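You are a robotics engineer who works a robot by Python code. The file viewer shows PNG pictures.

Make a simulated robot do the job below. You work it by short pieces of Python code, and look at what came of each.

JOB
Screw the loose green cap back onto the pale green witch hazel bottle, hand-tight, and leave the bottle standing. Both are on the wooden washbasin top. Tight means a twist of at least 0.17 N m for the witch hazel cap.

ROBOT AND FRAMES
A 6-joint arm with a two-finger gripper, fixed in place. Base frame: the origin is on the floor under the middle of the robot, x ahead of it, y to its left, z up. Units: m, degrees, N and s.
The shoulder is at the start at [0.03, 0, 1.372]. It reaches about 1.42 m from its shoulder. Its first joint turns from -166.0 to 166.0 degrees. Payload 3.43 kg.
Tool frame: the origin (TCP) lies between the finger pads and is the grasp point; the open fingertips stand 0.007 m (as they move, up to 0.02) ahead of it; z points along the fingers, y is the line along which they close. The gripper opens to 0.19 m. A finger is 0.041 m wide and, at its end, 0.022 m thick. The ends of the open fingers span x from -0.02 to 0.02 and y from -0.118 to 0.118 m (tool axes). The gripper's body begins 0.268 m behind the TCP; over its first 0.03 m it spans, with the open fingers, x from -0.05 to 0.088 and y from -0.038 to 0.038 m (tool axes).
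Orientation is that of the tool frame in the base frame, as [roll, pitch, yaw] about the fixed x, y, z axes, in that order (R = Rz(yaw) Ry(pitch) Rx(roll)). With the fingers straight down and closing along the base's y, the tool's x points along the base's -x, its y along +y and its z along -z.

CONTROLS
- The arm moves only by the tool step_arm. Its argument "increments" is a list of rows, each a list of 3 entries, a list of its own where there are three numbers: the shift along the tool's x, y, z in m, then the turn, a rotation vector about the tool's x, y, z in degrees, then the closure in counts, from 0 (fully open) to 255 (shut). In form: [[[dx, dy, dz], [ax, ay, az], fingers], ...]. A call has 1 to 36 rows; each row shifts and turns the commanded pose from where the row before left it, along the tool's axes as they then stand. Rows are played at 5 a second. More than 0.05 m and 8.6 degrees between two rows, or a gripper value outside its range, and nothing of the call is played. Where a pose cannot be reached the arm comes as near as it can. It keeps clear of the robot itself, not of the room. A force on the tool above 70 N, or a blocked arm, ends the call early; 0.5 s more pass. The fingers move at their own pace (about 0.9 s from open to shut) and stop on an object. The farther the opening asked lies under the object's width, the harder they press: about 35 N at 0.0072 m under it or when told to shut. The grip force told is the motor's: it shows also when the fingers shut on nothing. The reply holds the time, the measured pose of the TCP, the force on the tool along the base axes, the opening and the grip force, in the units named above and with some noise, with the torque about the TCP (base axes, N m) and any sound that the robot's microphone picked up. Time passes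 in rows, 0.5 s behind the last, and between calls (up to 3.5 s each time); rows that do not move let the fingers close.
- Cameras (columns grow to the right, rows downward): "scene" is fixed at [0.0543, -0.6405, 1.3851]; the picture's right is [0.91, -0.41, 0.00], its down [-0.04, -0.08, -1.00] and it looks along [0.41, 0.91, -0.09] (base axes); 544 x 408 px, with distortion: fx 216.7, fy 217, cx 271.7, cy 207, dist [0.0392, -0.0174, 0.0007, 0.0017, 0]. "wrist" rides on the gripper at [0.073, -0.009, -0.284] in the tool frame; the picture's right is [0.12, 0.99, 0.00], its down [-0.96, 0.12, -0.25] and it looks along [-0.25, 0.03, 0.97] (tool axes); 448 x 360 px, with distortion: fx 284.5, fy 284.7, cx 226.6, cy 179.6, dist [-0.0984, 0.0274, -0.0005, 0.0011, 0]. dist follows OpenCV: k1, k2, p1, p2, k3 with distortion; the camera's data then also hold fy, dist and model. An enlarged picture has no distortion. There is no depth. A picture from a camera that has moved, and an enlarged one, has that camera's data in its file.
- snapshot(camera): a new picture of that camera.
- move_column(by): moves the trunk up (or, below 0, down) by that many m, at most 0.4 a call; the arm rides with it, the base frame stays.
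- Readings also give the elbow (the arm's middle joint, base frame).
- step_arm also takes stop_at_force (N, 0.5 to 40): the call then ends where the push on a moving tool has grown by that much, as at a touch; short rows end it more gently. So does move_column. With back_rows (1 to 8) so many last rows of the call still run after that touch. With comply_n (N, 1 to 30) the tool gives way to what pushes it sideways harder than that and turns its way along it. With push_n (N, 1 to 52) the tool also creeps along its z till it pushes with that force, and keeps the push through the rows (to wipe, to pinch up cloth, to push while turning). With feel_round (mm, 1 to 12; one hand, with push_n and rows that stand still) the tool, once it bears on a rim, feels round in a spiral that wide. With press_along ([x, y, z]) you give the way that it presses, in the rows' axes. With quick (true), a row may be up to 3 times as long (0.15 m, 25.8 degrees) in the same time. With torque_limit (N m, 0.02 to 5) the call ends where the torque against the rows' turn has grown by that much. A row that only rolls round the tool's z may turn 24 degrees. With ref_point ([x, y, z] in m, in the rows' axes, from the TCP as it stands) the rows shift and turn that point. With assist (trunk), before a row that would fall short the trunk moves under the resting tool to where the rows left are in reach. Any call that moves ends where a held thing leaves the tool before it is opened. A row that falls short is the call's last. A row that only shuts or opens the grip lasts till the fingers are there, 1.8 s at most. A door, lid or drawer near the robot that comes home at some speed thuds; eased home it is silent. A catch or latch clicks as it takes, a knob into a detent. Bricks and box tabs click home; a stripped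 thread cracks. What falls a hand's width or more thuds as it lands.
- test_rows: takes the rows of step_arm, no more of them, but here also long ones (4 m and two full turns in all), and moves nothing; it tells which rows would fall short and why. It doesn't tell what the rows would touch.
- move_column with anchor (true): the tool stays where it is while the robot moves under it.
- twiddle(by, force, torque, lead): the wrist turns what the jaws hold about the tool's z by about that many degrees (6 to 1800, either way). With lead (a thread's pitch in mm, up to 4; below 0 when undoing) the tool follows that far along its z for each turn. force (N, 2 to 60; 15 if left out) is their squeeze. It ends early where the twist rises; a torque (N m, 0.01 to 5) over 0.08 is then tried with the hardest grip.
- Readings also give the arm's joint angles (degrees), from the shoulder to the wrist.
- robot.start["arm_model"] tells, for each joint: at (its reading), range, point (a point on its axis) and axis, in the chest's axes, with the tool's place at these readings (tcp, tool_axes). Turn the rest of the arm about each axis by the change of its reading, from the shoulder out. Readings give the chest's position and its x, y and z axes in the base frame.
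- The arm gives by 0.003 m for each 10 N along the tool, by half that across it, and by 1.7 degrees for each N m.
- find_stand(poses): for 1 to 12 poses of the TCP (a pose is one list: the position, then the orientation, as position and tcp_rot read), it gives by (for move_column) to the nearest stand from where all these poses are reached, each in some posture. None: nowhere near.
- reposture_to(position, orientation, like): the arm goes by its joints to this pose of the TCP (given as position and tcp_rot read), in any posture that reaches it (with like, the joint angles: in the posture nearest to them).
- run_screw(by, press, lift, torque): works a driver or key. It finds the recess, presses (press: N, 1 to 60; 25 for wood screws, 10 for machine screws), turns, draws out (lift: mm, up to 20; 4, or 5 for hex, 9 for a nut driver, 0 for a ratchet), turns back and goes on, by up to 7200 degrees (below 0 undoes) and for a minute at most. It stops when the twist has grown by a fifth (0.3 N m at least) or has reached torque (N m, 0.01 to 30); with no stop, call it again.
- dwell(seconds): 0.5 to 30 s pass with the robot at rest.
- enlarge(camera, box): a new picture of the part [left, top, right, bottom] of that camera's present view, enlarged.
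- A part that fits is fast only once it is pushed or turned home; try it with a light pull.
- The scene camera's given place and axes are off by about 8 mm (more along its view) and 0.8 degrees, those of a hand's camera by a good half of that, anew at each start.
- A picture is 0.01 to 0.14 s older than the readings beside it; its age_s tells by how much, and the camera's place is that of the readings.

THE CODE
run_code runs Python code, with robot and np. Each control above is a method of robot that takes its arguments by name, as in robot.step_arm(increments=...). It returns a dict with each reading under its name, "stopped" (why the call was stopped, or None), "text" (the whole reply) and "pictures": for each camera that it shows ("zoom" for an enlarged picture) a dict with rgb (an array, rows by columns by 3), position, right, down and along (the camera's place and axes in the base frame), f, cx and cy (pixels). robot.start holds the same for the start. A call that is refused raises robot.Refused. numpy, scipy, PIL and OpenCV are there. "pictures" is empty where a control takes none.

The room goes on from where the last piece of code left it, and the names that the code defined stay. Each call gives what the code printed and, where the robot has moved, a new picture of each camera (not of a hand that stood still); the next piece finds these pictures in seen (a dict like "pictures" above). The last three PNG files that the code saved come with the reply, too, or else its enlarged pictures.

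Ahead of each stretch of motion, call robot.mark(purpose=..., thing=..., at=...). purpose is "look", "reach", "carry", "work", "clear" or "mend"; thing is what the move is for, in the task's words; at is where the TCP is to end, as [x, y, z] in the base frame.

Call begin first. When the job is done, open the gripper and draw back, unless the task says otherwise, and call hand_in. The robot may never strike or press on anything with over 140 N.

Request:
begin()

```text
The code runs in /workdir/runs/start0.
t: 0.0
position: [0.3698, 0.3509, 1.1908]
tcp_rot: [-180.0, 0.1, -180.0]
wrist_force: [-0.5, 0.7, -0.3]
torque: [0.0, -0.01, 0.02]
opening: 0.19
grasp_force: 0.0
joint angles: [-46.0, 14.1, 0.0, 126.8, 0.0, 39.1, 46.0]
elbow: [0.1556, 0.1298, 1.9134]
trunk travel left (down, up): [-0.349, 0.091]
chest position: [0.0005, 0.0, 1.3693]
chest axes: [[1.0, -0.0002, -0.0004], [0.0002, 1.0, -0.0001], [0.0004, 0.0001, 1.0]]
at 0 s; pictures: scene, wrist
```

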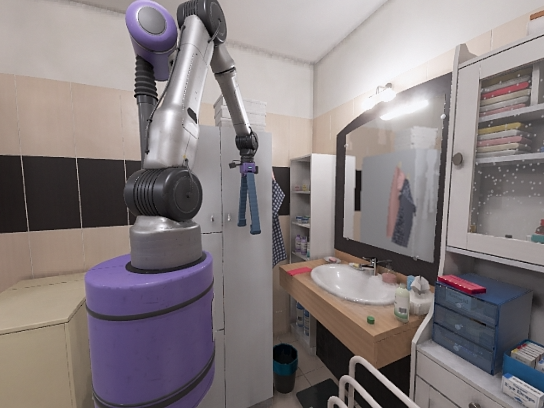

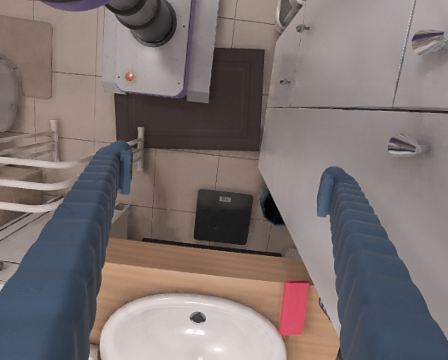

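```python
import json
print(robot.start.keys())
print(robot.start['arm_model'])
for k,p in robot.start['pictures'].items():
    print(k,{a:b for a,b in p.items() if a!='rgb'})
z1=robot.enlarge(camera='scene',box=[340,250,460,340])
z2=robot.enlarge(camera='scene',box=[260,220,500,400])
print(z1['text'])
for k,p in z1['pictures'].items():
    print(k,p['rgb'].shape,{a:b for a,b in p.items() if a!='rgb'})
```

```text
dict_keys(['stopped', 'text', 't', 'position', 'tcp_rot', 'wrist_force', 'torque', 'opening', 'grasp_force', 'joint angles', 'elbow', 'trunk travel left (down, up)', 'chest position', 'chest axes', 'pictures', 'arm_model'])
{'at': [-45.95, 14.15, 0.0, 126.8, 0.0, 39.05, 45.96], 'range': [[-164.0, 164.0], [-84.0, 118.0], [0.0, 0.0], [2.0, 147.0], [-164.0, 164.0], [-115.0, 115.0], [-172.0, 172.0]], 'point': [[0.0295, -0.0001, -0.1765], [0.0294, -0.0001, 0.0015], [0.0584, 0.0299, 0.1673], [0.1563, 0.1313, 0.5433], [0.2409, 0.2188, 0.4648], [0.3691, 0.3512, 0.2378], [0.3692, 0.3512, 0.1678]], 'axis': [[0.0004, 0.0001, -1.0], [-0.7188, 0.6952, -0.0003], [0.0, 0.0, 0.0], [-0.7188, 0.6952, -0.0003], [0.4384, 0.4529, -0.7763], [-0.7188, 0.6952, -0.0003], [0.0005, 0.0001, -1.0]], 'slides': [False, False, False, False, False, False, False], 'tcp': [0.3693, 0.3513, -0.1772], 'tool_axes': [[-1.0, 0.0, -0.0005], [0.0, 1.0, 0.0001], [0.0005, 0.0001, -1.0]]}
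scene {'position': array([ 0.0543, -0.6405,  1.3851]), 'right': array([ 0.9117, -0.4108,  0.    ]), 'down': array([-0.0354, -0.0787, -0.9963]), 'along': array([ 0.4093,  0.9083, -0.0863]), 'f': 216.7, 'cx': 271.7, 'cy': 207.0, 'fy': 217.0, 'dist': array([ 0.0392, -0.0174,  0.0007,  0.0017,  0.    ]), 'model': 'radial', 'age_s': 0.013}
wrist {'position': array([0.2962, 0.3427, 1.4728]), 'right': array([-1.192e-01,  9.929e-01, -2.000e-04]), 'down': array([0.9622, 0.1155, 0.2466]), 'along': array([ 0.2449,  0.0293, -0.9691]), 'f': 284.5, 'cx': 226.6, 'cy': 179.6, 'fy': 284.7, 'dist': array([-0.0984,  0.0274, -0.0005,  0.0011,  0.    ]), 'model': 'radial', 'age_s': 0.027}
4.61 times; it has an f, cx and cy of its own
zoom (410, 544, 3) {'position': array([ 0.0543, -0.6405,  1.3851]), 'right': array([ 0.9117, -0.4108,  0.    ]), 'down': array([-0.0354, -0.0787, -0.9963]), 'along': array([ 0.4093,  0.9083, -0.0863]), 'f': 999.7, 'cx': -306.7, 'cy': -193.1, 'age_s': 0.013}
at 0 s; pictures: 002_zoom.png, 003_zoom.png
```

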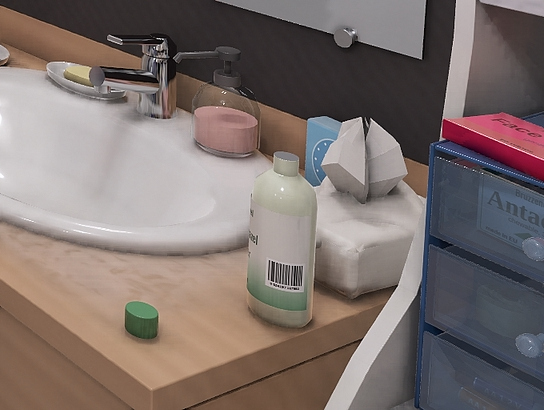

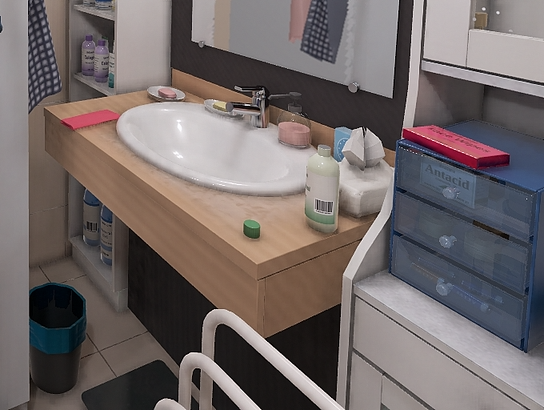

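```python
import cv2
from PIL import Image
from scipy.spatial.transform import Rotation as Rot
def ray(p,u,v):
    fx=p['f']; fy=p.get('fy',fx)
    if 'dist' in p and p['dist'] is not None:
        K=np.array([[fx,0,p['cx']],[0,fy,p['cy']],[0,0,1.]])
        x,y=cv2.undistortPoints(np.array([[[u,v]]],float),K,np.array(p['dist'],float))[0,0]
    else:
        x=(u-p['cx'])/fx; y=(v-p['cy'])/fy
    d=x*np.array(p['right'])+y*np.array(p['down'])+np.array(p['along'])
    return np.array(p['position']),d/np.linalg.norm(d)
def onz(p,u,v,z):
    o,d=ray(p,u,v); return o+d*(z-o[2])/d[2]
def proj(p,X):
    X=np.atleast_2d(np.array(X,float))-np.array(p['position'])
    c=np.stack([X@np.array(p['right']),X@np.array(p['down']),X@np.array(p['along'])],1)
    fx=p['f']; fy=p.get('fy',fx)
    K=np.array([[fx,0,p['cx']],[0,fy,p['cy']],[0,0,1.]])
    d=np.array(p['dist'],float) if p.get('dist') is not None else np.zeros(5)
    return cv2.projectPoints(c,np.zeros(3),np.zeros(3),K,d)[0][:,0]
def tri(*obs):
    A=np.zeros((3,3));b=np.zeros(3);rs=[]
    for p,u,v in obs:
        o,d=ray(p,u,v);M=np.eye(3)-np.outer(d,d);A+=M;b+=M@o;rs.append((o,M))
    X=np.linalg.solve(A,b)
    return X,[float(np.linalg.norm(M@(X-o))) for o,M in rs]
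np.set_printoptions(precision=4,suppress=True)
zw=robot.enlarge(camera='wrist',box=[170,230,330,360])['pictures']['zoom']
zs=robot.enlarge(camera='scene',box=[270,240,360,308])['pictures']['zoom']
zs2=robot.enlarge(camera='scene',box=[350,272,430,332])['pictures']['zoom']
```

```text
at 0 s; pictures: 004_zoom.png, 005_zoom.png, 006_zoom.png
```

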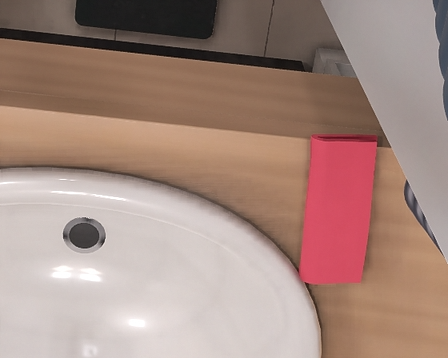

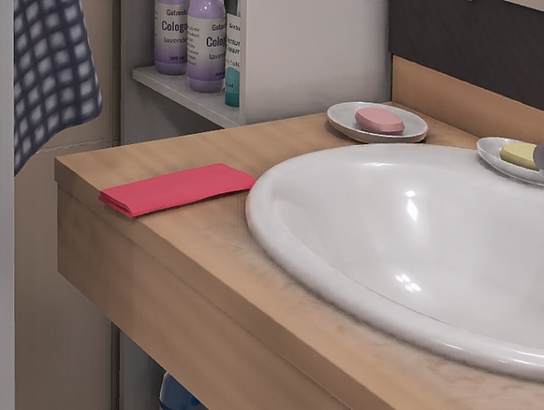

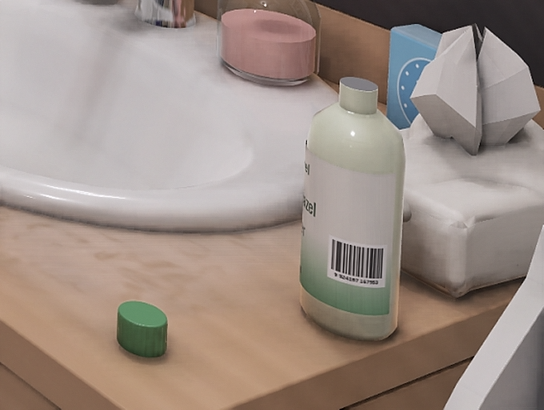

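```python
for a,b in [((312,139),(131,208)),((377,139),(100,191)),((363,283),(221,163)),((301,283),(254,177))]:
    print(tri((zw,*a),(zs,*b)))
for z in [0.84,0.85,0.86,0.87]:
    print(z,'cap base',onz(zs2,142,345,z),'bottle',onz(zs2,348,317,z))
zz=z1['pictures']['zoom']
for z in [0.85,0.86]:
  print('corner',onz(zz,154,390,z),onz(zs,55,156,z),onz(zz,380,311,z), 'front edge by wrist',onz(zw,0,105,z),onz(zw,305,137,z))
```

```text
(array([0.7216, 0.5437, 0.8322]), [0.006237986123903088, 0.006237986123902989])
(array([0.7185, 0.6101, 0.827 ]), [0.007507951472172837, 0.007507951472172879])
(array([0.8915, 0.6298, 0.8258]), [0.005908742243954206, 0.005908742243954252])
(array([0.8915, 0.5617, 0.8331]), [0.004957036479700526, 0.004957036479700369])
0.84 cap base [ 0.771  -0.0282  0.84  ] bottle [ 0.9102 -0.0597  0.84  ]
0.85 cap base [ 0.7578 -0.0394  0.85  ] bottle [ 0.8945 -0.0704  0.85  ]
0.86 cap base [ 0.7447 -0.0506  0.86  ] bottle [ 0.8788 -0.081   0.86  ]
0.87 cap base [ 0.7315 -0.0619  0.87  ] bottle [ 0.8631 -0.0917  0.87  ]
corner [ 0.7028 -0.1009  0.85  ] [0.7039 0.6779 0.85  ] [ 0.9794 -0.1074  0.85  ] front edge by wrist [0.7018 0.2372 0.85  ] [0.7014 0.5318 0.85  ]
corner [ 0.6906 -0.1109  0.86  ] [0.6918 0.6533 0.86  ] [ 0.9621 -0.1174  0.86  ] front edge by wrist [0.6953 0.2388 0.86  ] [0.6949 0.5287 0.86  ]
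at 0 s; pictures: none, as the robot has not moved
```

```python
R0=np.diag([-1.,1,-1])
def Ra(a): return R0@Rot.from_euler('z',a,degrees=True).as_matrix()
def pose(r): return np.array(r['position'],float),Rot.from_euler('xyz',r['tcp_rot'],degrees=True).as_matrix()
def yaw_a(r):
    M=R0.T@pose(r)[1]; return np.degrees(np.arctan2(M[1,0],M[0,0]))
def rows_from(p,R,path):
    rows=[]
    for q,Q,g in path:
        rows.append([(R.T@(q-p)).tolist(),Rot.from_matrix(R.T@Q).as_rotvec(degrees=True).tolist(),int(round(g))])
        p,R=q,Q
    return rows
def ease(n,ramp=0.3):
    t=(np.arange(n)+.5)/n; v=np.minimum(1,np.minimum(t,1-t)/ramp); s=np.cumsum(v); return s/s[-1]
def line(p,R,q,Q,g0,g1,n):
    q=np.array(q,float); w=Rot.from_matrix(R.T@Q).as_rotvec()
    return [(p+(q-p)*s,R@Rot.from_rotvec(w*s).as_matrix(),g0+(g1-g0)*s) for s in ease(n)]
last=robot.start
p,R=pose(last)
tgt=[0.755,0.0,1.06]
rows=rows_from(p,R,line(p,R,tgt,Ra(-50),0,150,18))
t=robot.test_rows(increments=rows);print(t['text'])
print(robot.find_stand(poses=[[0.78,-0.02,0.85]+Rot.from_matrix(Ra(-90)).as_euler('xyz',degrees=True).tolist(),[0.93,-0.05,1.08]+Rot.from_matrix(Ra(-160)).as_euler('xyz',degrees=True).tolist()])['text'])
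print(max(np.linalg.norm(r[0]) for r in rows))
```

```text
every row is in reach
by: 0.0
0.042537450847336566
at 0 s; pictures: scene, wrist
```

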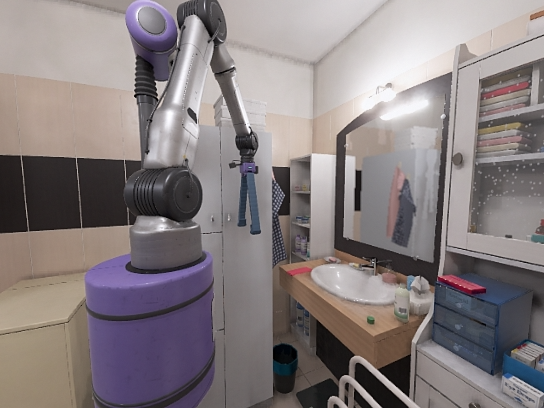

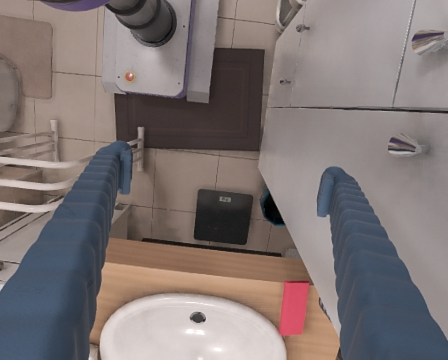

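```python
robot.mark(purpose='reach',thing='green cap',at=[0.78,-0.02,0.86])
last=robot.step_arm(increments=rows);print(last['text'])
S1=last
print(last['pictures'].keys())
```

```text
t: 4.8
position: [0.7547, 0.0014, 1.0602]
tcp_rot: [-180.0, 0.0, -130.3]
wrist_force: [-0.1, -0.9, 0.1]
torque: [-0.01, -0.05, 0.0]
opening: 0.0808
grasp_force: 0.1
joint angles: [-0.1, 41.0, 0.0, 98.0, 0.0, 41.0, -49.7]
elbow: [0.4407, -0.0012, 1.7777]
joints allow a turn about the tool's z of: [220.0, -120.0]
trunk travel left (down, up): [-0.349, 0.091]
chest position: [0.0009, 0.0, 1.3693]
chest axes: [[1.0, -0.0001, -0.0007], [0.0001, 1.0, -0.0001], [0.0007, 0.0001, 1.0]]
dict_keys([])
at 5 s; pictures: scene, wrist
```

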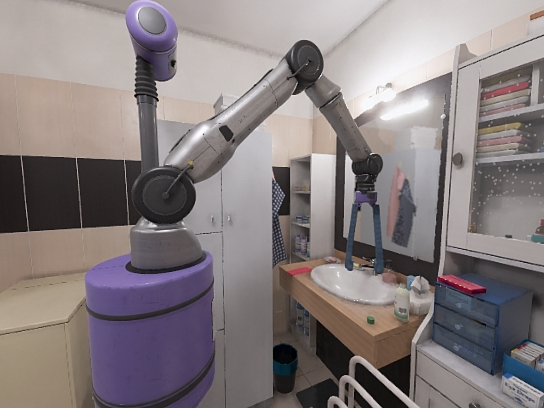

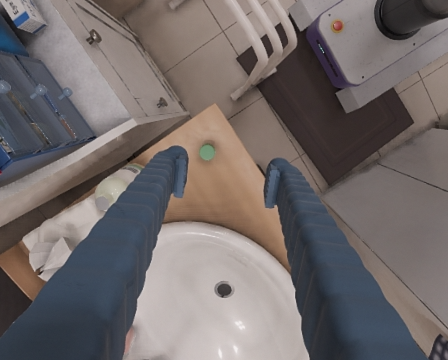

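```python
W1=seen['wrist']
w1=robot.enlarge(camera='wrist',box=[160,100,290,210])['pictures']['zoom']
s1=robot.enlarge(camera='scene',box=[325,225,405,285])['pictures']['zoom']
w1b=robot.enlarge(camera='wrist',box=[0,100,200,260])['pictures']['zoom']
print({a:b for a,b in w1.items() if a!='rgb'})
```

```text
{'position': array([ 0.7127, -0.0598,  1.3431]), 'right': array([-0.8341,  0.5516, -0.0012]), 'down': array([0.5342, 0.8084, 0.2473]), 'along': array([ 0.1374,  0.2057, -0.969 ]), 'f': 917.2, 'cx': 229.5, 'cy': 259.6, 'age_s': 0.015}
at 5 s; pictures: 012_zoom.png, 013_zoom.png, 014_zoom.png
```

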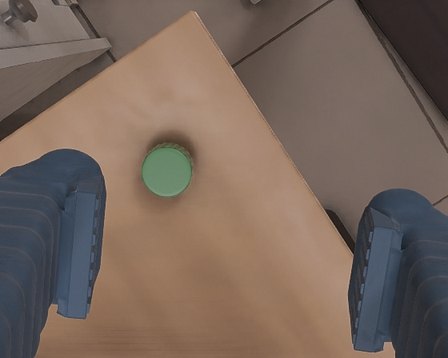

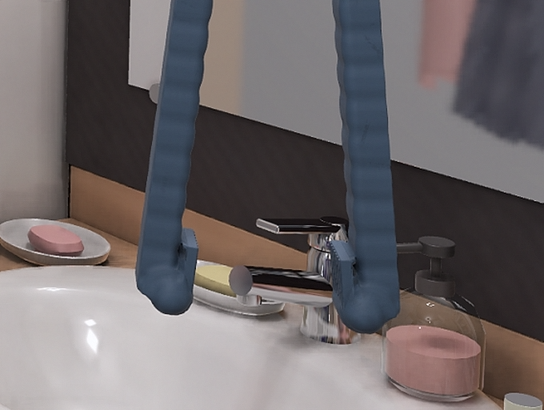

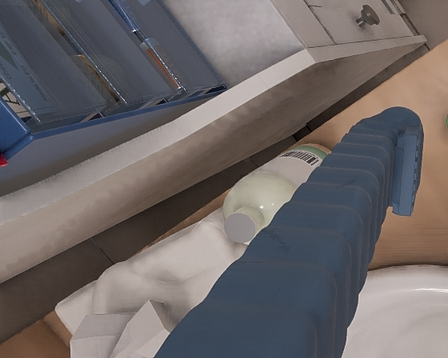

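```python
print('cap top',tri((w1,167,172),(zs2,142.5,314)))
print('neck top',tri((w1b,239.5,227.5),(zs2,359,84.5)))
print('corner',tri((w1,193,11),(zz,154,390)))
print('drain',tri((W1,224,289.5),(zw,84.5,235)))
print('tcp in s1',proj(s1,S1['position']), proj(s1,np.array(S1['position'])-[0,0,0.018]))
p,R=pose(S1)
print('pads in s1',proj(s1,[p+R[:,1]*0.0404,p-R[:,1]*0.0404]))
print('pads in w1',proj(w1,[p+R[:,1]*0.0404,p-R[:,1]*0.0404,p]))
```

```text
cap top (array([ 0.7845, -0.0151,  0.8489]), [0.000739024765010397, 0.0007390247650102551])
neck top (array([ 0.9242, -0.0494,  0.9818]), [1.6827524653399173e-05, 1.6827524653361615e-05])
corner (array([ 0.7267, -0.0787,  0.8292]), [0.0017635773117239428, 0.0017635773117238881])
drain (array([0.9785, 0.328 , 0.689 ]), [0.0002555173182485786, 0.0002555173182484959])
tcp in s1 [[261.5196 290.8519]] [[260.4441 319.874 ]]
pads in s1 [[190.2028 284.2187]
 [334.6258 297.6516]]
pads in w1 [[351.8807 280.2579]
 [100.2746 251.0536]
 [226.5686 265.7127]]
at 5 s; pictures: none, as the robot has not moved
```

```python
p,R=pose(last)
robot.mark(purpose='reach',thing='green cap',at=[0.7845,-0.015,0.851])
rows=rows_from(p,R,line(p,R,[0.7845,-0.015,0.89],Ra(-120),150,178,13))
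last=robot.step_arm(increments=rows);print(last['text'])
S2=last
w2=robot.enlarge(camera='wrist',box=[170,125,290,221])['pictures']['zoom']
s2=robot.enlarge(camera='scene',box=[335,280,415,340])['pictures']['zoom']
w2b=robot.enlarge(camera='wrist',box=[10,10,170,138])['pictures']['zoom']
```

```text
t: 7.8
position: [0.7838, -0.0171, 0.8903]
tcp_rot: [179.8, -0.2, -59.4]
wrist_force: [1.0, 0.4, -0.4]
torque: [-0.04, -0.02, -0.01]
opening: 0.0576
grasp_force: 0.0
joint angles: [1.1, 55.7, 0.0, 93.9, -0.4, 30.4, -121.1]
elbow: [0.527, -0.0083, 1.6536]
joints allow a turn about the tool's z of: [290.0, -50.0]
trunk travel left (down, up): [-0.349, 0.091]
chest position: [0.0009, -0.0, 1.3705]
chest axes: [[1.0, 0.0, -0.0008], [0.0, 1.0, -0.0003], [0.0008, 0.0003, 1.0]]
at 8 s; pictures: scene, wrist, 016_zoom.png, 017_zoom.png, 018_zoom.png
```

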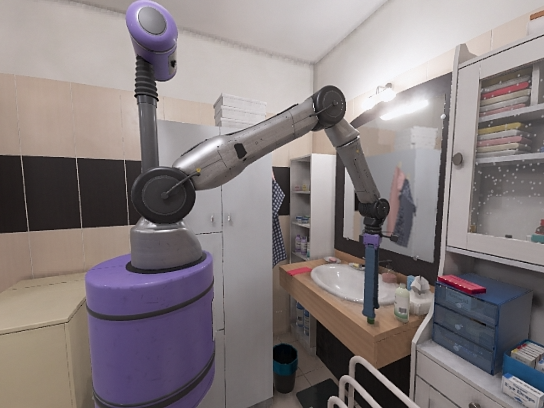

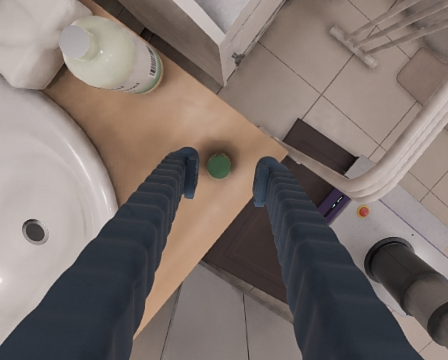

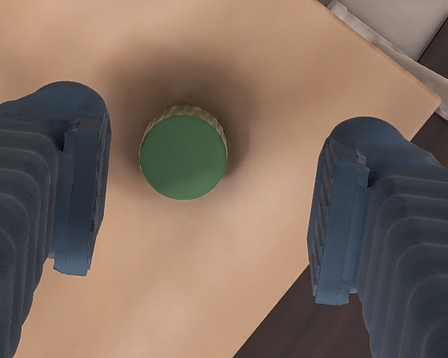

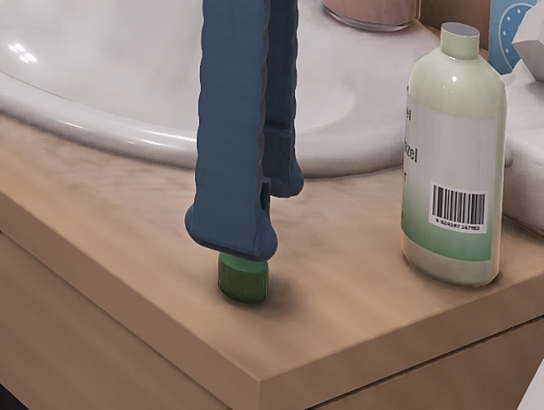

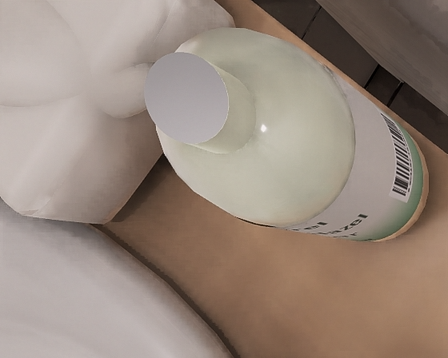

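```python
W2=seen['wrist']
p,R=pose(S2)
print(proj(w2,[p,p+R[:,2]*0.02,p+R[:,2]*0.041]), w2['f'])
print('cap top',tri((w1,167,172),(zs2,142.5,314),(w2,183,157.5)), tri((w1,167,172),(w2,183,157.5)), onz(w2,183,157.5,0.849))
print('neck top',tri((w1b,239.5,227.5),(zs2,359,84.5),(w2b,187,98)),tri((w1b,239.5,227.5),(w2b,187,98)))
a=robot.enlarge(camera='wrist',box=[170,138,245,202])['pictures']['zoom']
b=robot.enlarge(camera='wrist',box=[220,145,295,212])['pictures']['zoom']
w2l,w2r=a,b
s2z=robot.enlarge(camera='scene',box=[350,295,395,329])['pictures']['zoom']
def save(p,name,k=2,gam=0.7):
    im=(255*(p['rgb']/255.)**gam).astype(np.uint8)
    Image.fromarray(im).resize((im.shape[1]*k,im.shape[0]*k),Image.BICUBIC).save(name)
save(a,'a.png');save(b,'b.png');save(s2z,'c.png')
```

```text
[[205.403  201.4934]
 [205.7278 184.8278]
 [206.0279 169.4278]] 1053.4
cap top (array([ 0.7879, -0.0142,  0.8458]), [0.003413885532159652, 0.0014427947219219832, 0.0036598223180976572]) (array([ 0.7885, -0.0113,  0.8196]), [0.0006197817493378235, 0.0006197817493378091]) [ 0.7918 -0.0159  0.849 ]
neck top (array([ 0.9271, -0.0488,  0.9811]), [0.002257738476380688, 0.0012284536444020805, 0.0030204705362783255]) (array([ 0.9366, -0.048 ,  0.9651]), [0.0024468062891385162, 0.002446806289138292])
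at 8 s; pictures: a.png, b.png, c.png
```

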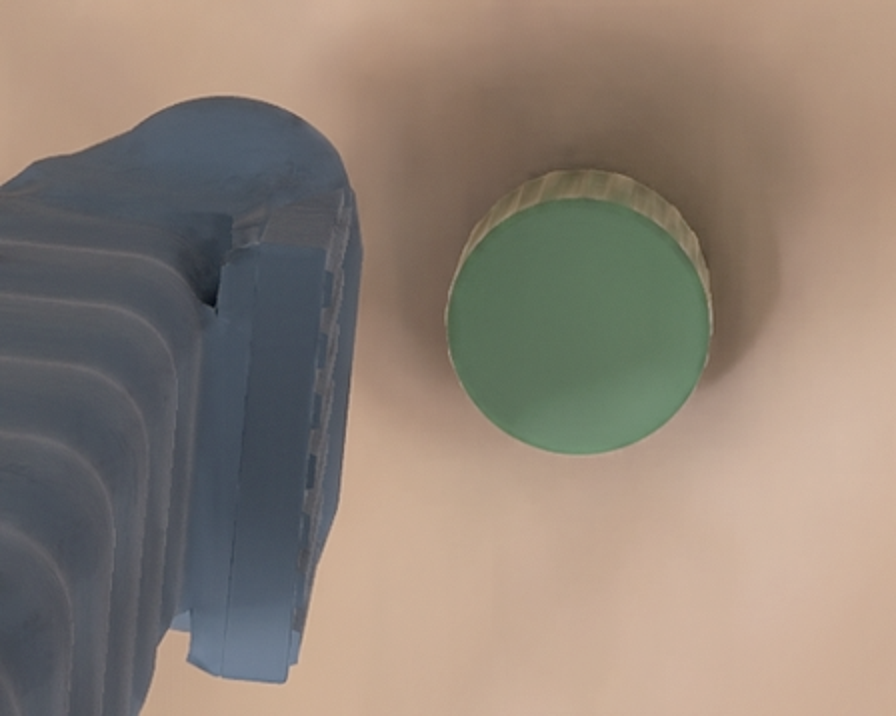

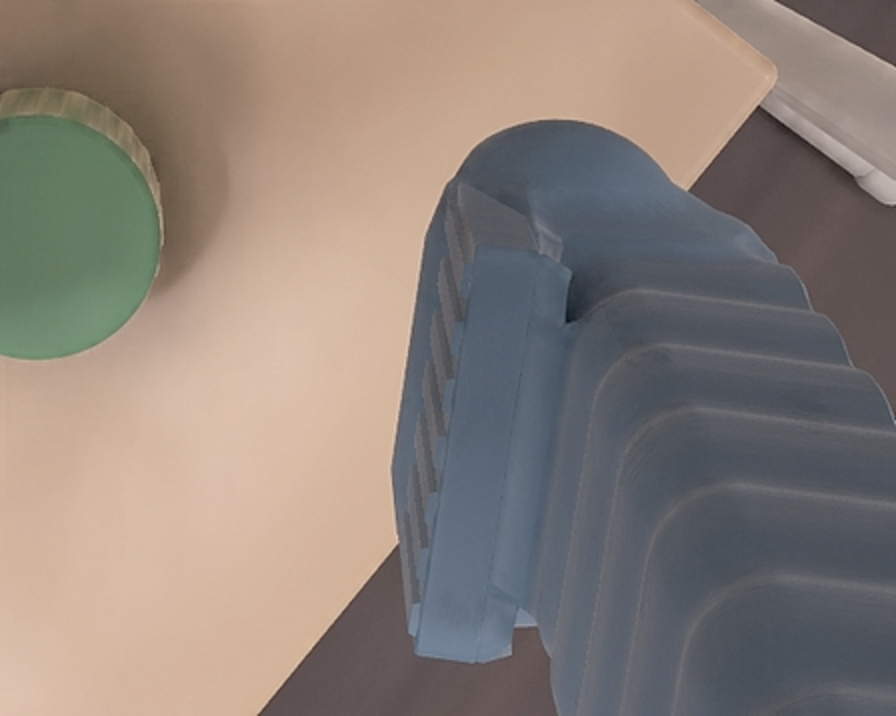

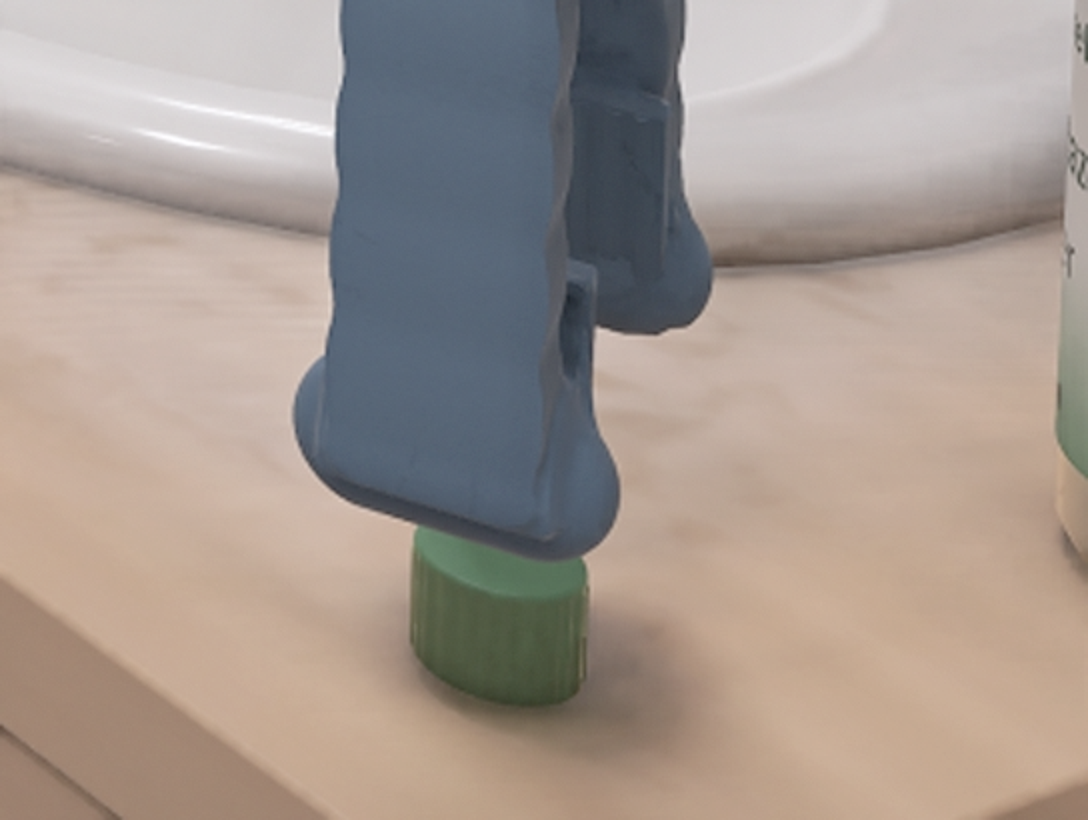

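```python
from scipy.optimize import least_squares
W0=robot.start['pictures']['wrist']
def is_scene(p): return np.linalg.norm(np.array(p['position'])-[0.0543,-0.6405,1.3851])<0.01
def corr(p,e):
    C=np.stack([p['right'],p['down'],p['along']],1)
    U,_,Vt=np.linalg.svd(C);C=U@Vt
    C2=C@Rot.from_rotvec(e[3:]).as_matrix()
    q=dict(p);q['position']=np.array(p['position'])+C@e[:3]
    q['right'],q['down'],q['along']=C2.T
    return q
h=lambda u,v:(u/2-.25,v/2-.25)
OBS={
'cap':[(w1,167,172,1),(zs2,142.5,314,1),(w2l,*h(579,326),1.5)],
'neck':[(w1b,239.5,227.5,1.5),(zs2,359,84.5,1),(w2b,187,98,1.5)],
'corner':[(w1,193,11,2),(zz,154,390,2),(w2r,*h(775,73),3)],
'drain':[(W1,224,289.5,.7),(zw,84.5,235,1.5),(W2,35.5,231.5,.7)],
'light':[(W0,130,76,1),(W1,337,26,1),(W2,363,212,1)],
'c1':[(zw,312,139,2),(zs,131,208,3)],'c2':[(zw,377,139,2),(zs,100,191,3)],'c3':[(zw,363,283,2),(zs,221,163,3)],
}
PADS=[(S2,[(w2l,-1,*h(287,682),2),(w2r,1,*h(416,656),2),(s2z,1,*h(597,267),3),(s2z,-1,*h(669,98),3)]),
      (S1,[(w1,-1,86,319,1.5),(w1,1,354,351,1.5)])]
DIAM=[('cap',w1,49.5,.7),('cap',w2l,130.5,1)]
def BA(verbose=True):
    names=list(OBS)
    x0=np.r_[np.zeros(12),[0.012,0.0,-0.02,0.027],np.concatenate([tri(*[o[:3] for o in OBS[n]])[0] for n in names])]
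    def res(x):
        ew,es=x[:6],x[6:12]
        cc=lambda p:corr(p,es if is_scene(p) else ew)
        r=[ew[:3]/0.003,ew[3:]/np.radians(.35),es[:3]/np.array([.006,.006,.01]),es[3:]/np.radians(.6)]
        for i,n in enumerate(names):
            X=x[16+3*i:19+3*i]
            for p,u,v,s in OBS[n]: r.append((proj(cc(p),X)[0]-[u,v])/s)
        for S,os_ in PADS:
            P,R=pose(S)
            for p,sg,u,v,s in os_:
                X=P+R@np.array([x[12],sg*(S['opening']/2*.93+x[13]),x[14]])
                r.append((proj(cc(p),X)[0]-[u,v])/s)
        for n,p,d,s in DIAM:
            i=names.index(n);q=cc(p);r.append([(x[15]*q['f']/((x[16+3*i:19+3*i]-q['position'])@q['along'])-d)/s])
        return np.concatenate(r)
    s=least_squares(res,x0,x_scale=0.001)
    sd=np.sqrt(np.diag(np.linalg.inv(s.jac.T@s.jac)))
    x=s.x
    if verbose:
        print('cost',s.cost,len(s.fun),'ew',x[:3],np.degrees(x[3:6]),'es',x[6:9],np.degrees(x[9:12]),'pad,diam',x[12:16])
        for i,n in enumerate(names): print(n,x[16+3*i:19+3*i],sd[16+3*i:19+3*i])
        print(np.round(s.fun,1))
    return x[:6],x[6:12],{n:x[16+3*i:19+3*i] for i,n in enumerate(names)}
ew,es,PT=BA()
cc=lambda p:corr(p,es if is_scene(p) else ew)
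P,R=pose(S2);print('cap in tool',R.T@(PT['cap']-P))
def circ(c,r,n=72): t=np.linspace(0,2*np.pi,n);return np.array(c)+r*np.stack([np.cos(t),np.sin(t),0*t],1)
def overlay(p,curves,name,k=2,gam=.7):
    im=(255*(p['rgb']/255.)**gam).astype(np.uint8)
    im=cv2.resize(im,None,fx=k,fy=k,interpolation=cv2.INTER_CUBIC)
    for c in curves:
        for u,v in (proj(cc(p),c)+.5)*k-.5: cv2.circle(im,(int(round(u)),int(round(v))),1,(255,0,0),-1)
    Image.fromarray(im).save(name)
c=PT['cap']
tips=[np.array([P+R@[x,sg*0.034,0.02] for x in np.linspace(-.02,.02,9)]) for sg in(1,-1)]
overlay(s2z,[circ(c,.014),circ(c-[0,0,.018],.014)]+tips,'c.png')
```

```text
cost 572.590862198329 68 ew [0.0014 0.006  0.0081] [-0.2131 -0.5307 -0.7662] es [-0.0476 -0.0273 -0.0023] [-1.6651 -0.2929 -4.9756] pad,diam [-0.0077 -0.0034 -0.0663  0.0247]
cap [ 0.7895 -0.0117  0.8749] [0.0004 0.0005 0.0036]
neck [ 0.8936 -0.0483  1.0345] [0.0016 0.0008 0.0038]
corner [ 0.7367 -0.0704  0.8497] [0.0008 0.0007 0.0038]
drain [0.9736 0.3267 0.7027] [0.0015 0.0022 0.0046]
light [ 0.2349 -0.0833  0.2449] [0.0051 0.0032 0.0098]
c1 [0.7153 0.5413 0.8344] [0.0039 0.0033 0.0066]
c2 [0.713  0.6081 0.8247] [0.0043 0.0039 0.0072]
c3 [0.8754 0.6231 0.8365] [0.0058 0.0044 0.0075]
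[  0.5   2.    2.7  -0.6  -1.5  -2.2  -7.9  -4.5  -0.2  -2.8  -0.5  -8.3
  -3.3   0.8  11.1   6.5  -0.1   8.4  -0.3  -7.8   2.4   0.5  -2.3   2.2
  -1.8   1.7   0.8   1.5   1.1   1.3   2.6  -0.5  -0.9  -1.   -1.9  -1.2
   0.5   1.    1.9   0.    0.3  -1.6   0.4  -0.9   1.6  -0.7   0.4  -0.8
   1.4  -0.5   0.1  -0.2   0.3  -0.2   3.3  -5.6  -2.1  -5.6 -11.5 -11.9
 -14.   -1.   -2.1   0.3   6.1   2.9  -1.3   0.7]
cap in tool [-0.0018 -0.0077  0.0154]
at 8 s; pictures: c.png
```

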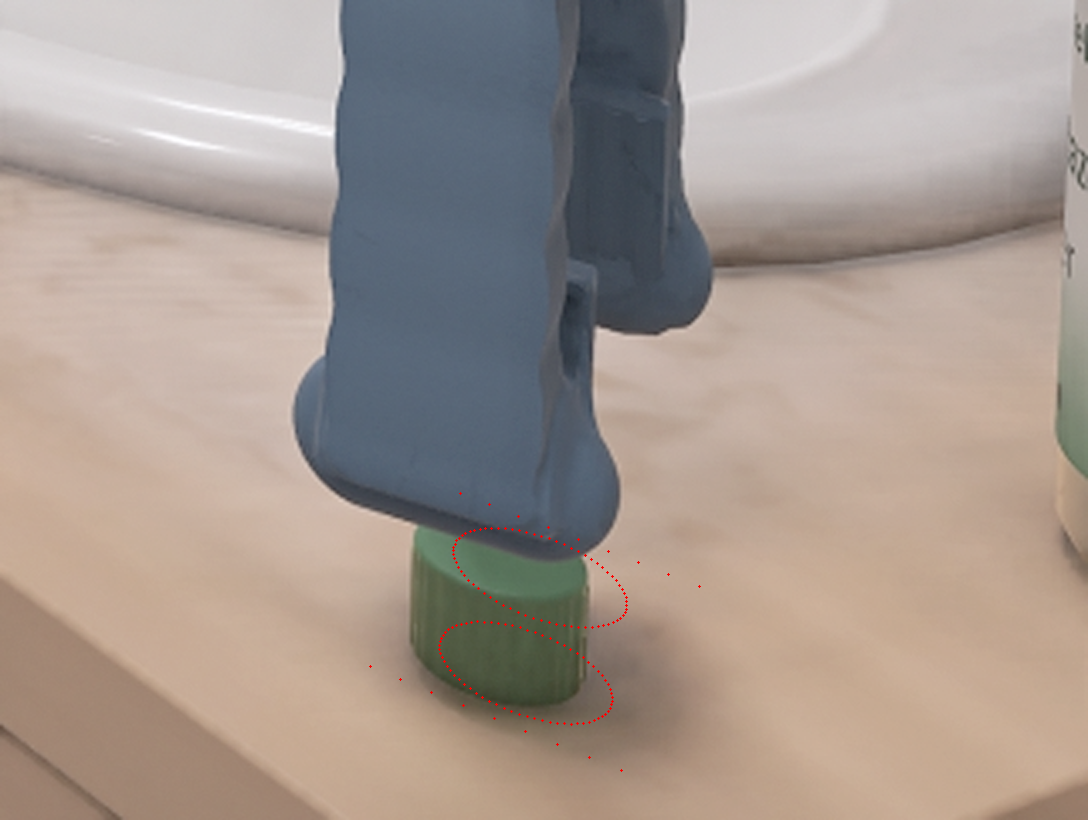

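```python
PADS=[(S2,[(w2l,-1,-1,*h(287,682),2.5),(w2r,-1,1,*h(416,656),2.5),(w2l,1,-1,*h(328,246),2.5),(w2r,1,1,*h(476,247),2.5),(s2z,1,1,*h(597,267),3),(s2z,1,-1,*h(669,98),3)]),
      (S1,[(w1,-1,-1,86,319,1.5),(w1,-1,1,354,351,1.5),(w1,1,-1,97,194,2),(w1,1,1,374,226,2)])]
def BA(verbose=True):
    names=list(OBS)
    x0=np.r_[np.zeros(12),[0.018,0.0,-0.02,0.027],np.concatenate([tri(*[o[:3] for o in OBS[n]])[0] for n in names])]
    def res(x):
        ew,es=x[:6],x[6:12]
        cc=lambda p:corr(p,es if is_scene(p) else ew)
        r=[ew[:3]/0.003,ew[3:]/np.radians(.35),es[:3]/np.array([.006,.006,.01]),es[3:]/np.radians(.6)]
        for i,n in enumerate(names):
            X=x[16+3*i:19+3*i]
            for p,u,v,s in OBS[n]: r.append((proj(cc(p),X)[0]-[u,v])/s)
        for S,os_ in PADS:
            P,R=pose(S)
            for p,sx,sg,u,v,s in os_:
                X=P+R@np.array([sx*x[12],sg*(S['opening']/2*.93+x[13]),x[14]])
                r.append((proj(cc(p),X)[0]-[u,v])/s)
        for n,p,d,s in DIAM:
            i=names.index(n);q=cc(p);r.append([(x[15]*q['f']/((x[16+3*i:19+3*i]-q['position'])@q['along'])-d)/s])
        return np.concatenate(r)
    s=least_squares(res,x0,x_scale=0.001)
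    sd=np.sqrt(np.diag(np.linalg.inv(s.jac.T@s.jac)))
    x=s.x
    if verbose:
        print('cost',s.cost,len(s.fun),'ew',x[:3],np.degrees(x[3:6]),'es',x[6:9],np.degrees(x[9:12]),'pad,diam',x[12:16])
        for i,n in enumerate(names): print(n,x[16+3*i:19+3*i],sd[16+3*i:19+3*i])
        print(np.round(s.fun,1))
    return x[:6],x[6:12],{n:x[16+3*i:19+3*i] for i,n in enumerate(names)}
ew,es,PT=BA()
P,R=pose(S2);print('cap in tool',R.T@(PT['cap']-P))
c=PT['cap']
overlay(s2z,[circ(c,.014),circ(c-[0,0,.018],.014)]+tips,'c.png')
overlay(w2l,[circ(c,.014),circ(c-[0,0,.018],.014)],'a.png')
n=PT['neck']
overlay(zs2,[circ(c,.014),circ(c-[0,0,.018],.014),circ(n,.01),circ(n-[0,0,.014],.01),circ([n[0],n[1],c[2]-.018],.026)],'b.png')
```

```text
cost 36.85121282897791 76 ew [-0.      0.0013  0.0014] [-0.2567 -0.1831 -0.2419] es [-0.0004 -0.0042 -0.0131] [-0.1266 -0.1085  0.5594] pad,diam [ 0.0188  0.0027 -0.0242  0.028 ]
cap [ 0.7896 -0.0108  0.8362] [0.0004 0.0004 0.004 ]
neck [ 0.935  -0.045   0.9701] [0.0021 0.0007 0.0044]
corner [ 0.73   -0.0759  0.8165] [0.0008 0.0008 0.0041]
drain [0.9788 0.3273 0.6964] [0.0015 0.0021 0.0044]
light [ 0.2214 -0.0825  0.2369] [0.0047 0.0031 0.0097]
c1 [0.7202 0.5443 0.8305] [0.004  0.0032 0.0066]
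c2 [0.7161 0.6105 0.8254] [0.0044 0.0039 0.0072]
c3 [0.891  0.631  0.8234] [0.006  0.0044 0.0075]
[-0.   0.4  0.5 -0.7 -0.5 -0.7 -0.1 -0.7 -1.3 -0.2 -0.2  0.9  0.2  0.4
 -0.4 -0.2  0.2 -0.5  0.4  1.5  0.6 -0.2  0.5  0.  -0.3 -0.2 -0.9 -0.1
 -0.  -0.2  0.3 -0.3 -0.1 -0.3 -0.5 -0.  -0.4  0.   0.8 -0.  -0.5 -0.5
 -0.1  0.1 -0.2  0.1 -0.2  0.5 -0.7  0.4 -0.   0.1 -0.1  0.1 -0.4 -2.
 -1.1 -2.9 -0.6 -1.2 -0.8 -2.6  0.7 -1.5 -0.3  2.2  0.1  2.5  1.1  2.4
  0.   2.2  1.1  3.1  1.3 -0.7]
cap in tool [-0.0027 -0.0083  0.0541]
at 8 s; pictures: c.png, a.png, b.png
```

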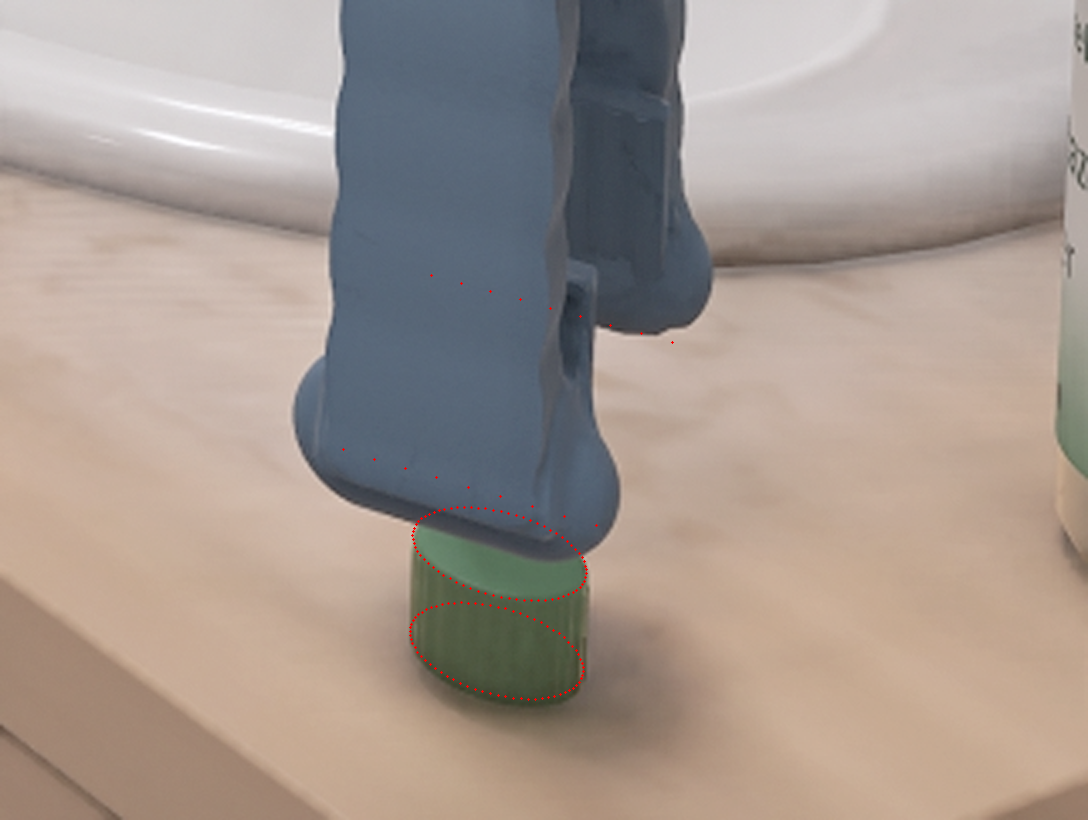

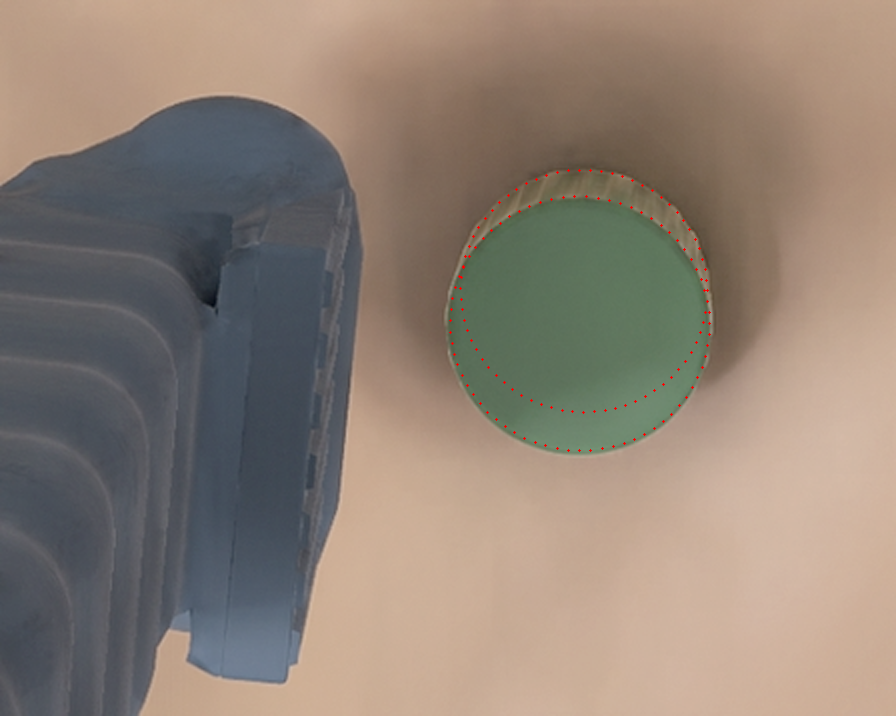

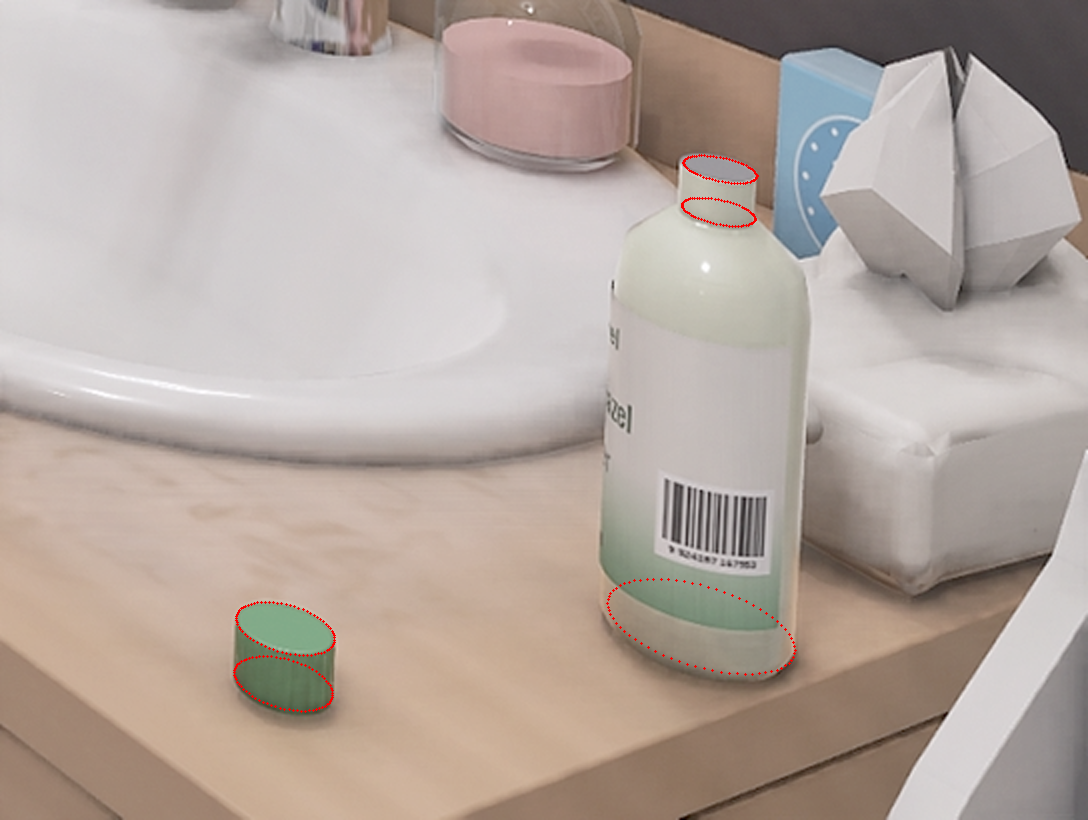

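```python
def camT(p):
    C=np.stack([p['right'],p['down'],p['along']],1);U,_,Vt=np.linalg.svd(C);return np.array(p['position']),U@Vt
for S,w in [(robot.start,W0),(S1,w1),(S2,w2),(S2,w2l)]:
    P,R=pose(S);o,C=camT(w);print(R.T@(o-P),Rot.from_matrix(R.T@C).as_rotvec(degrees=True))
sn=robot.snapshot(camera='wrist');print(sn['text'],sn.keys())
P,R=pose(S2);o,C=camT(w2);Mo=R.T@(o-P);MC=R.T@C
def toolof(w):
    o,C=camT(w);R=C@MC.T;return o-R@Mo,R
def fakeS(w,op):
    P,R=toolof(w);return dict(position=P,tcp_rot=Rot.from_matrix(R).as_euler('xyz',degrees=True),opening=op)
print(fakeS(w1,0),fakeS(w2l,0))
PADS=[(fakeS(w2l,S2['opening']),PADS[0][1]),(fakeS(w1,S1['opening']),PADS[1][1])]
PADS[1][0]['position']=PADS[1][0]['position']+[0,0,0.0012]
ew,es,PT=BA()
P,R=toolof(w2l);print('cap in tool',R.T@(PT['cap']-P))
c=PT['cap']
tips=[np.array([P+R@[x,sg*0.034,0.02] for x in np.linspace(-.02,.02,9)]) for sg in(1,-1)]
overlay(s2z,[circ(c,.014),circ(c-[0,0,.018],.014)]+tips,'c.png')
P1,R1=toolof(w1)
tips1=[np.array([P1+R1@[x,sg*0.043,z] for x in np.linspace(-.02,.02,9)]) for sg in(1,-1) for z in (0,0.019)]
overlay(s1,tips1,'b.png')
```

```text
[ 0.0731 -0.0082 -0.2821] [-11.5959 -10.2821  82.6989]
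[ 0.0738 -0.0076 -0.2829] [-11.6571 -10.4448  82.7012]
[ 0.0713 -0.0068 -0.2825] [-11.7447 -10.4144  82.9412]
[ 0.0713 -0.0068 -0.2825] [-11.7447 -10.4144  82.9412]
taken dict_keys(['stopped', 'text', 'taken', 'pictures'])
{'position': array([ 0.7538, -0.0013,  1.0606]), 'tcp_rot': array([-179.8933,   -0.0217, -130.0692]), 'opening': 0} {'position': array([ 0.7838, -0.0171,  0.8903]), 'tcp_rot': array([179.8,  -0.2, -59.4]), 'opening': 0}
cost 16.264463472676173 76 ew [-0.0001  0.0004  0.0016] [-0.373  -0.2382 -0.3199] es [-0.0007 -0.005  -0.0121] [-0.178  -0.126   0.3964] pad,diam [ 0.0188  0.0024 -0.026   0.0279]
cap [ 0.7901 -0.0111  0.8376] [0.0004 0.0004 0.004 ]
neck [ 0.9341 -0.0454  0.9723] [0.0021 0.0007 0.0044]
corner [ 0.7309 -0.0759  0.8176] [0.0008 0.0008 0.0041]
drain [0.9786 0.3269 0.6982] [0.0015 0.0021 0.0044]
light [ 0.2245 -0.0822  0.2401] [0.0047 0.0031 0.0096]
c1 [0.7206 0.544  0.8306] [0.004  0.0032 0.0066]
c2 [0.7165 0.6103 0.8253] [0.0044 0.0039 0.0072]
c3 [0.8915 0.631  0.8236] [0.006  0.0045 0.0075]
[-0.   0.1  0.5 -1.1 -0.7 -0.9 -0.1 -0.8 -1.2 -0.3 -0.2  0.7  0.1  0.7
 -0.2 -0.1  0.4 -0.3  0.3  1.3  0.6 -0.2  0.5  0.1 -0.3  0.1 -0.9 -0.
  0.1 -0.2  0.4 -0.3 -0.2 -0.4 -0.6 -0.1 -0.3  0.2  1.1 -0.1 -0.5 -0.7
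 -0.1  0.1 -0.2  0.1 -0.2  0.4 -0.7  0.4 -0.   0.1 -0.1  0.1  0.5  0.3
 -1.  -0.7  0.6  0.6 -0.4 -0.7  0.6 -1.9 -0.6  2.2 -1.3  0.3  0.8 -0.2
 -1.2 -0.4  0.8  0.2  1.2 -0.7]
cap in tool [-0.0022 -0.0087  0.0527]
at 8 s; pictures: c.png, b.png
```

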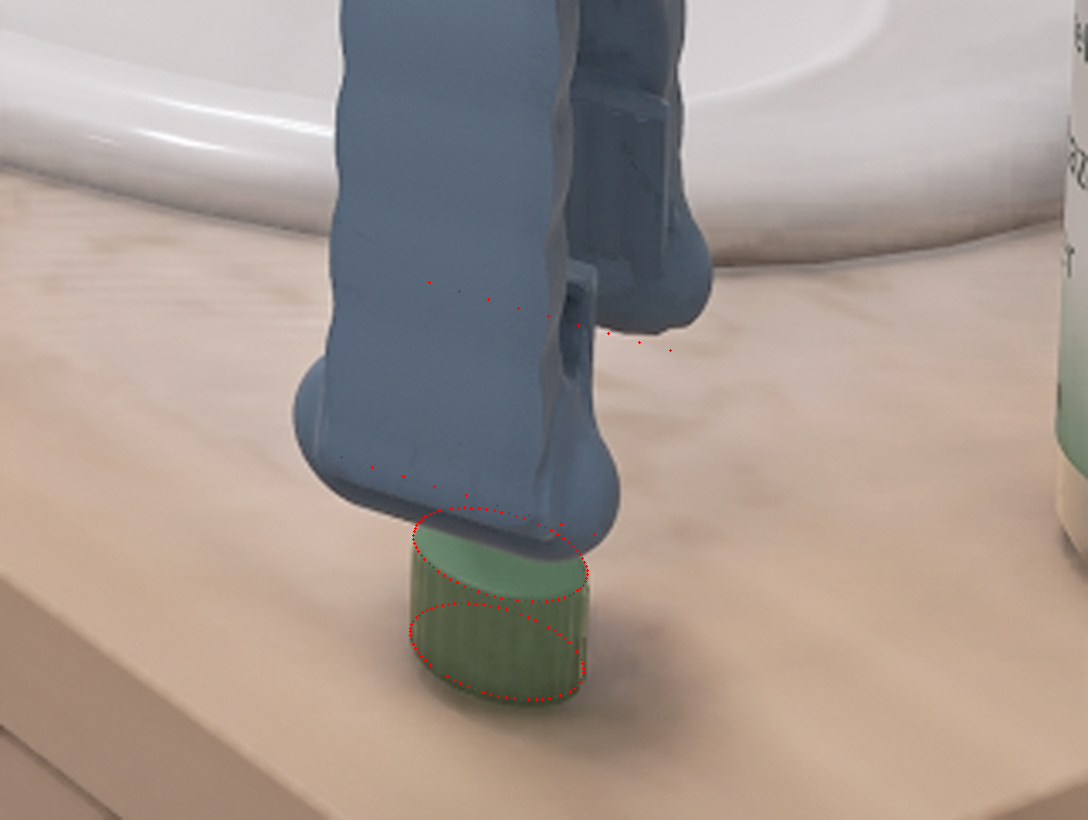

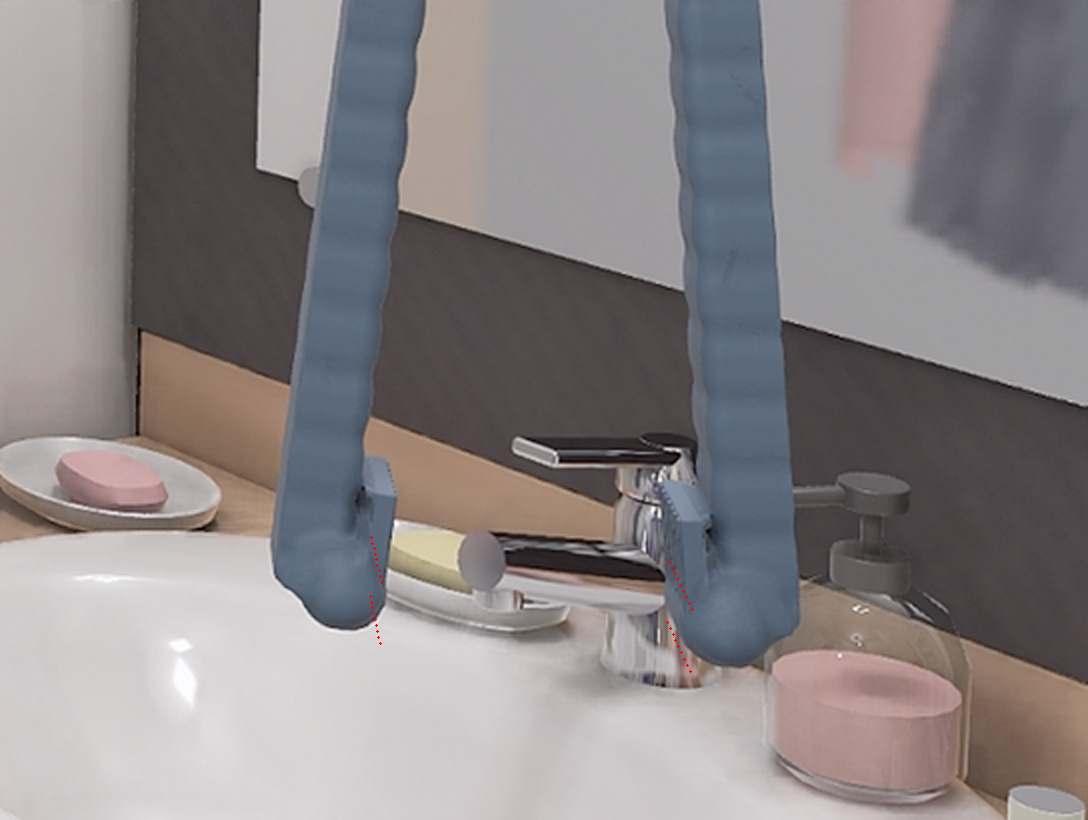

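```python
robot.mark(purpose='reach',thing='green cap',at=[0.790,-0.011,0.843])
def rel(d,rot,g0,g1,n):
    return rows_from(np.zeros(3),np.eye(3),line(np.zeros(3),np.eye(3),d,Rot.from_rotvec(rot,degrees=True).as_matrix(),g0,g1,n))
last=robot.step_arm(increments=rel([-0.0022,-0.0087,0.040],[0,0,0],178,192,6));print(last['text'])
S3=last
```

```text
t: 9.2
position: [0.7917, -0.0099, 0.8494]
tcp_rot: [179.8, 0.1, -59.6]
wrist_force: [0.1, 0.3, -0.4]
torque: [-0.03, 0.05, -0.03]
opening: 0.0472
grasp_force: 0.1
joint angles: [0.7, 59.5, 0.0, 91.6, -0.1, 29.0, -121.0]
elbow: [0.5439, -0.0098, 1.6233]
joints allow a turn about the tool's z of: [290.0, -50.0]
trunk travel left (down, up): [-0.349, 0.091]
chest position: [0.0014, -0.0001, 1.3705]
chest axes: [[1.0, 0.0, -0.0011], [0.0, 1.0, -0.0002], [0.0011, 0.0002, 1.0]]
at 9 s; pictures: scene, wrist
```

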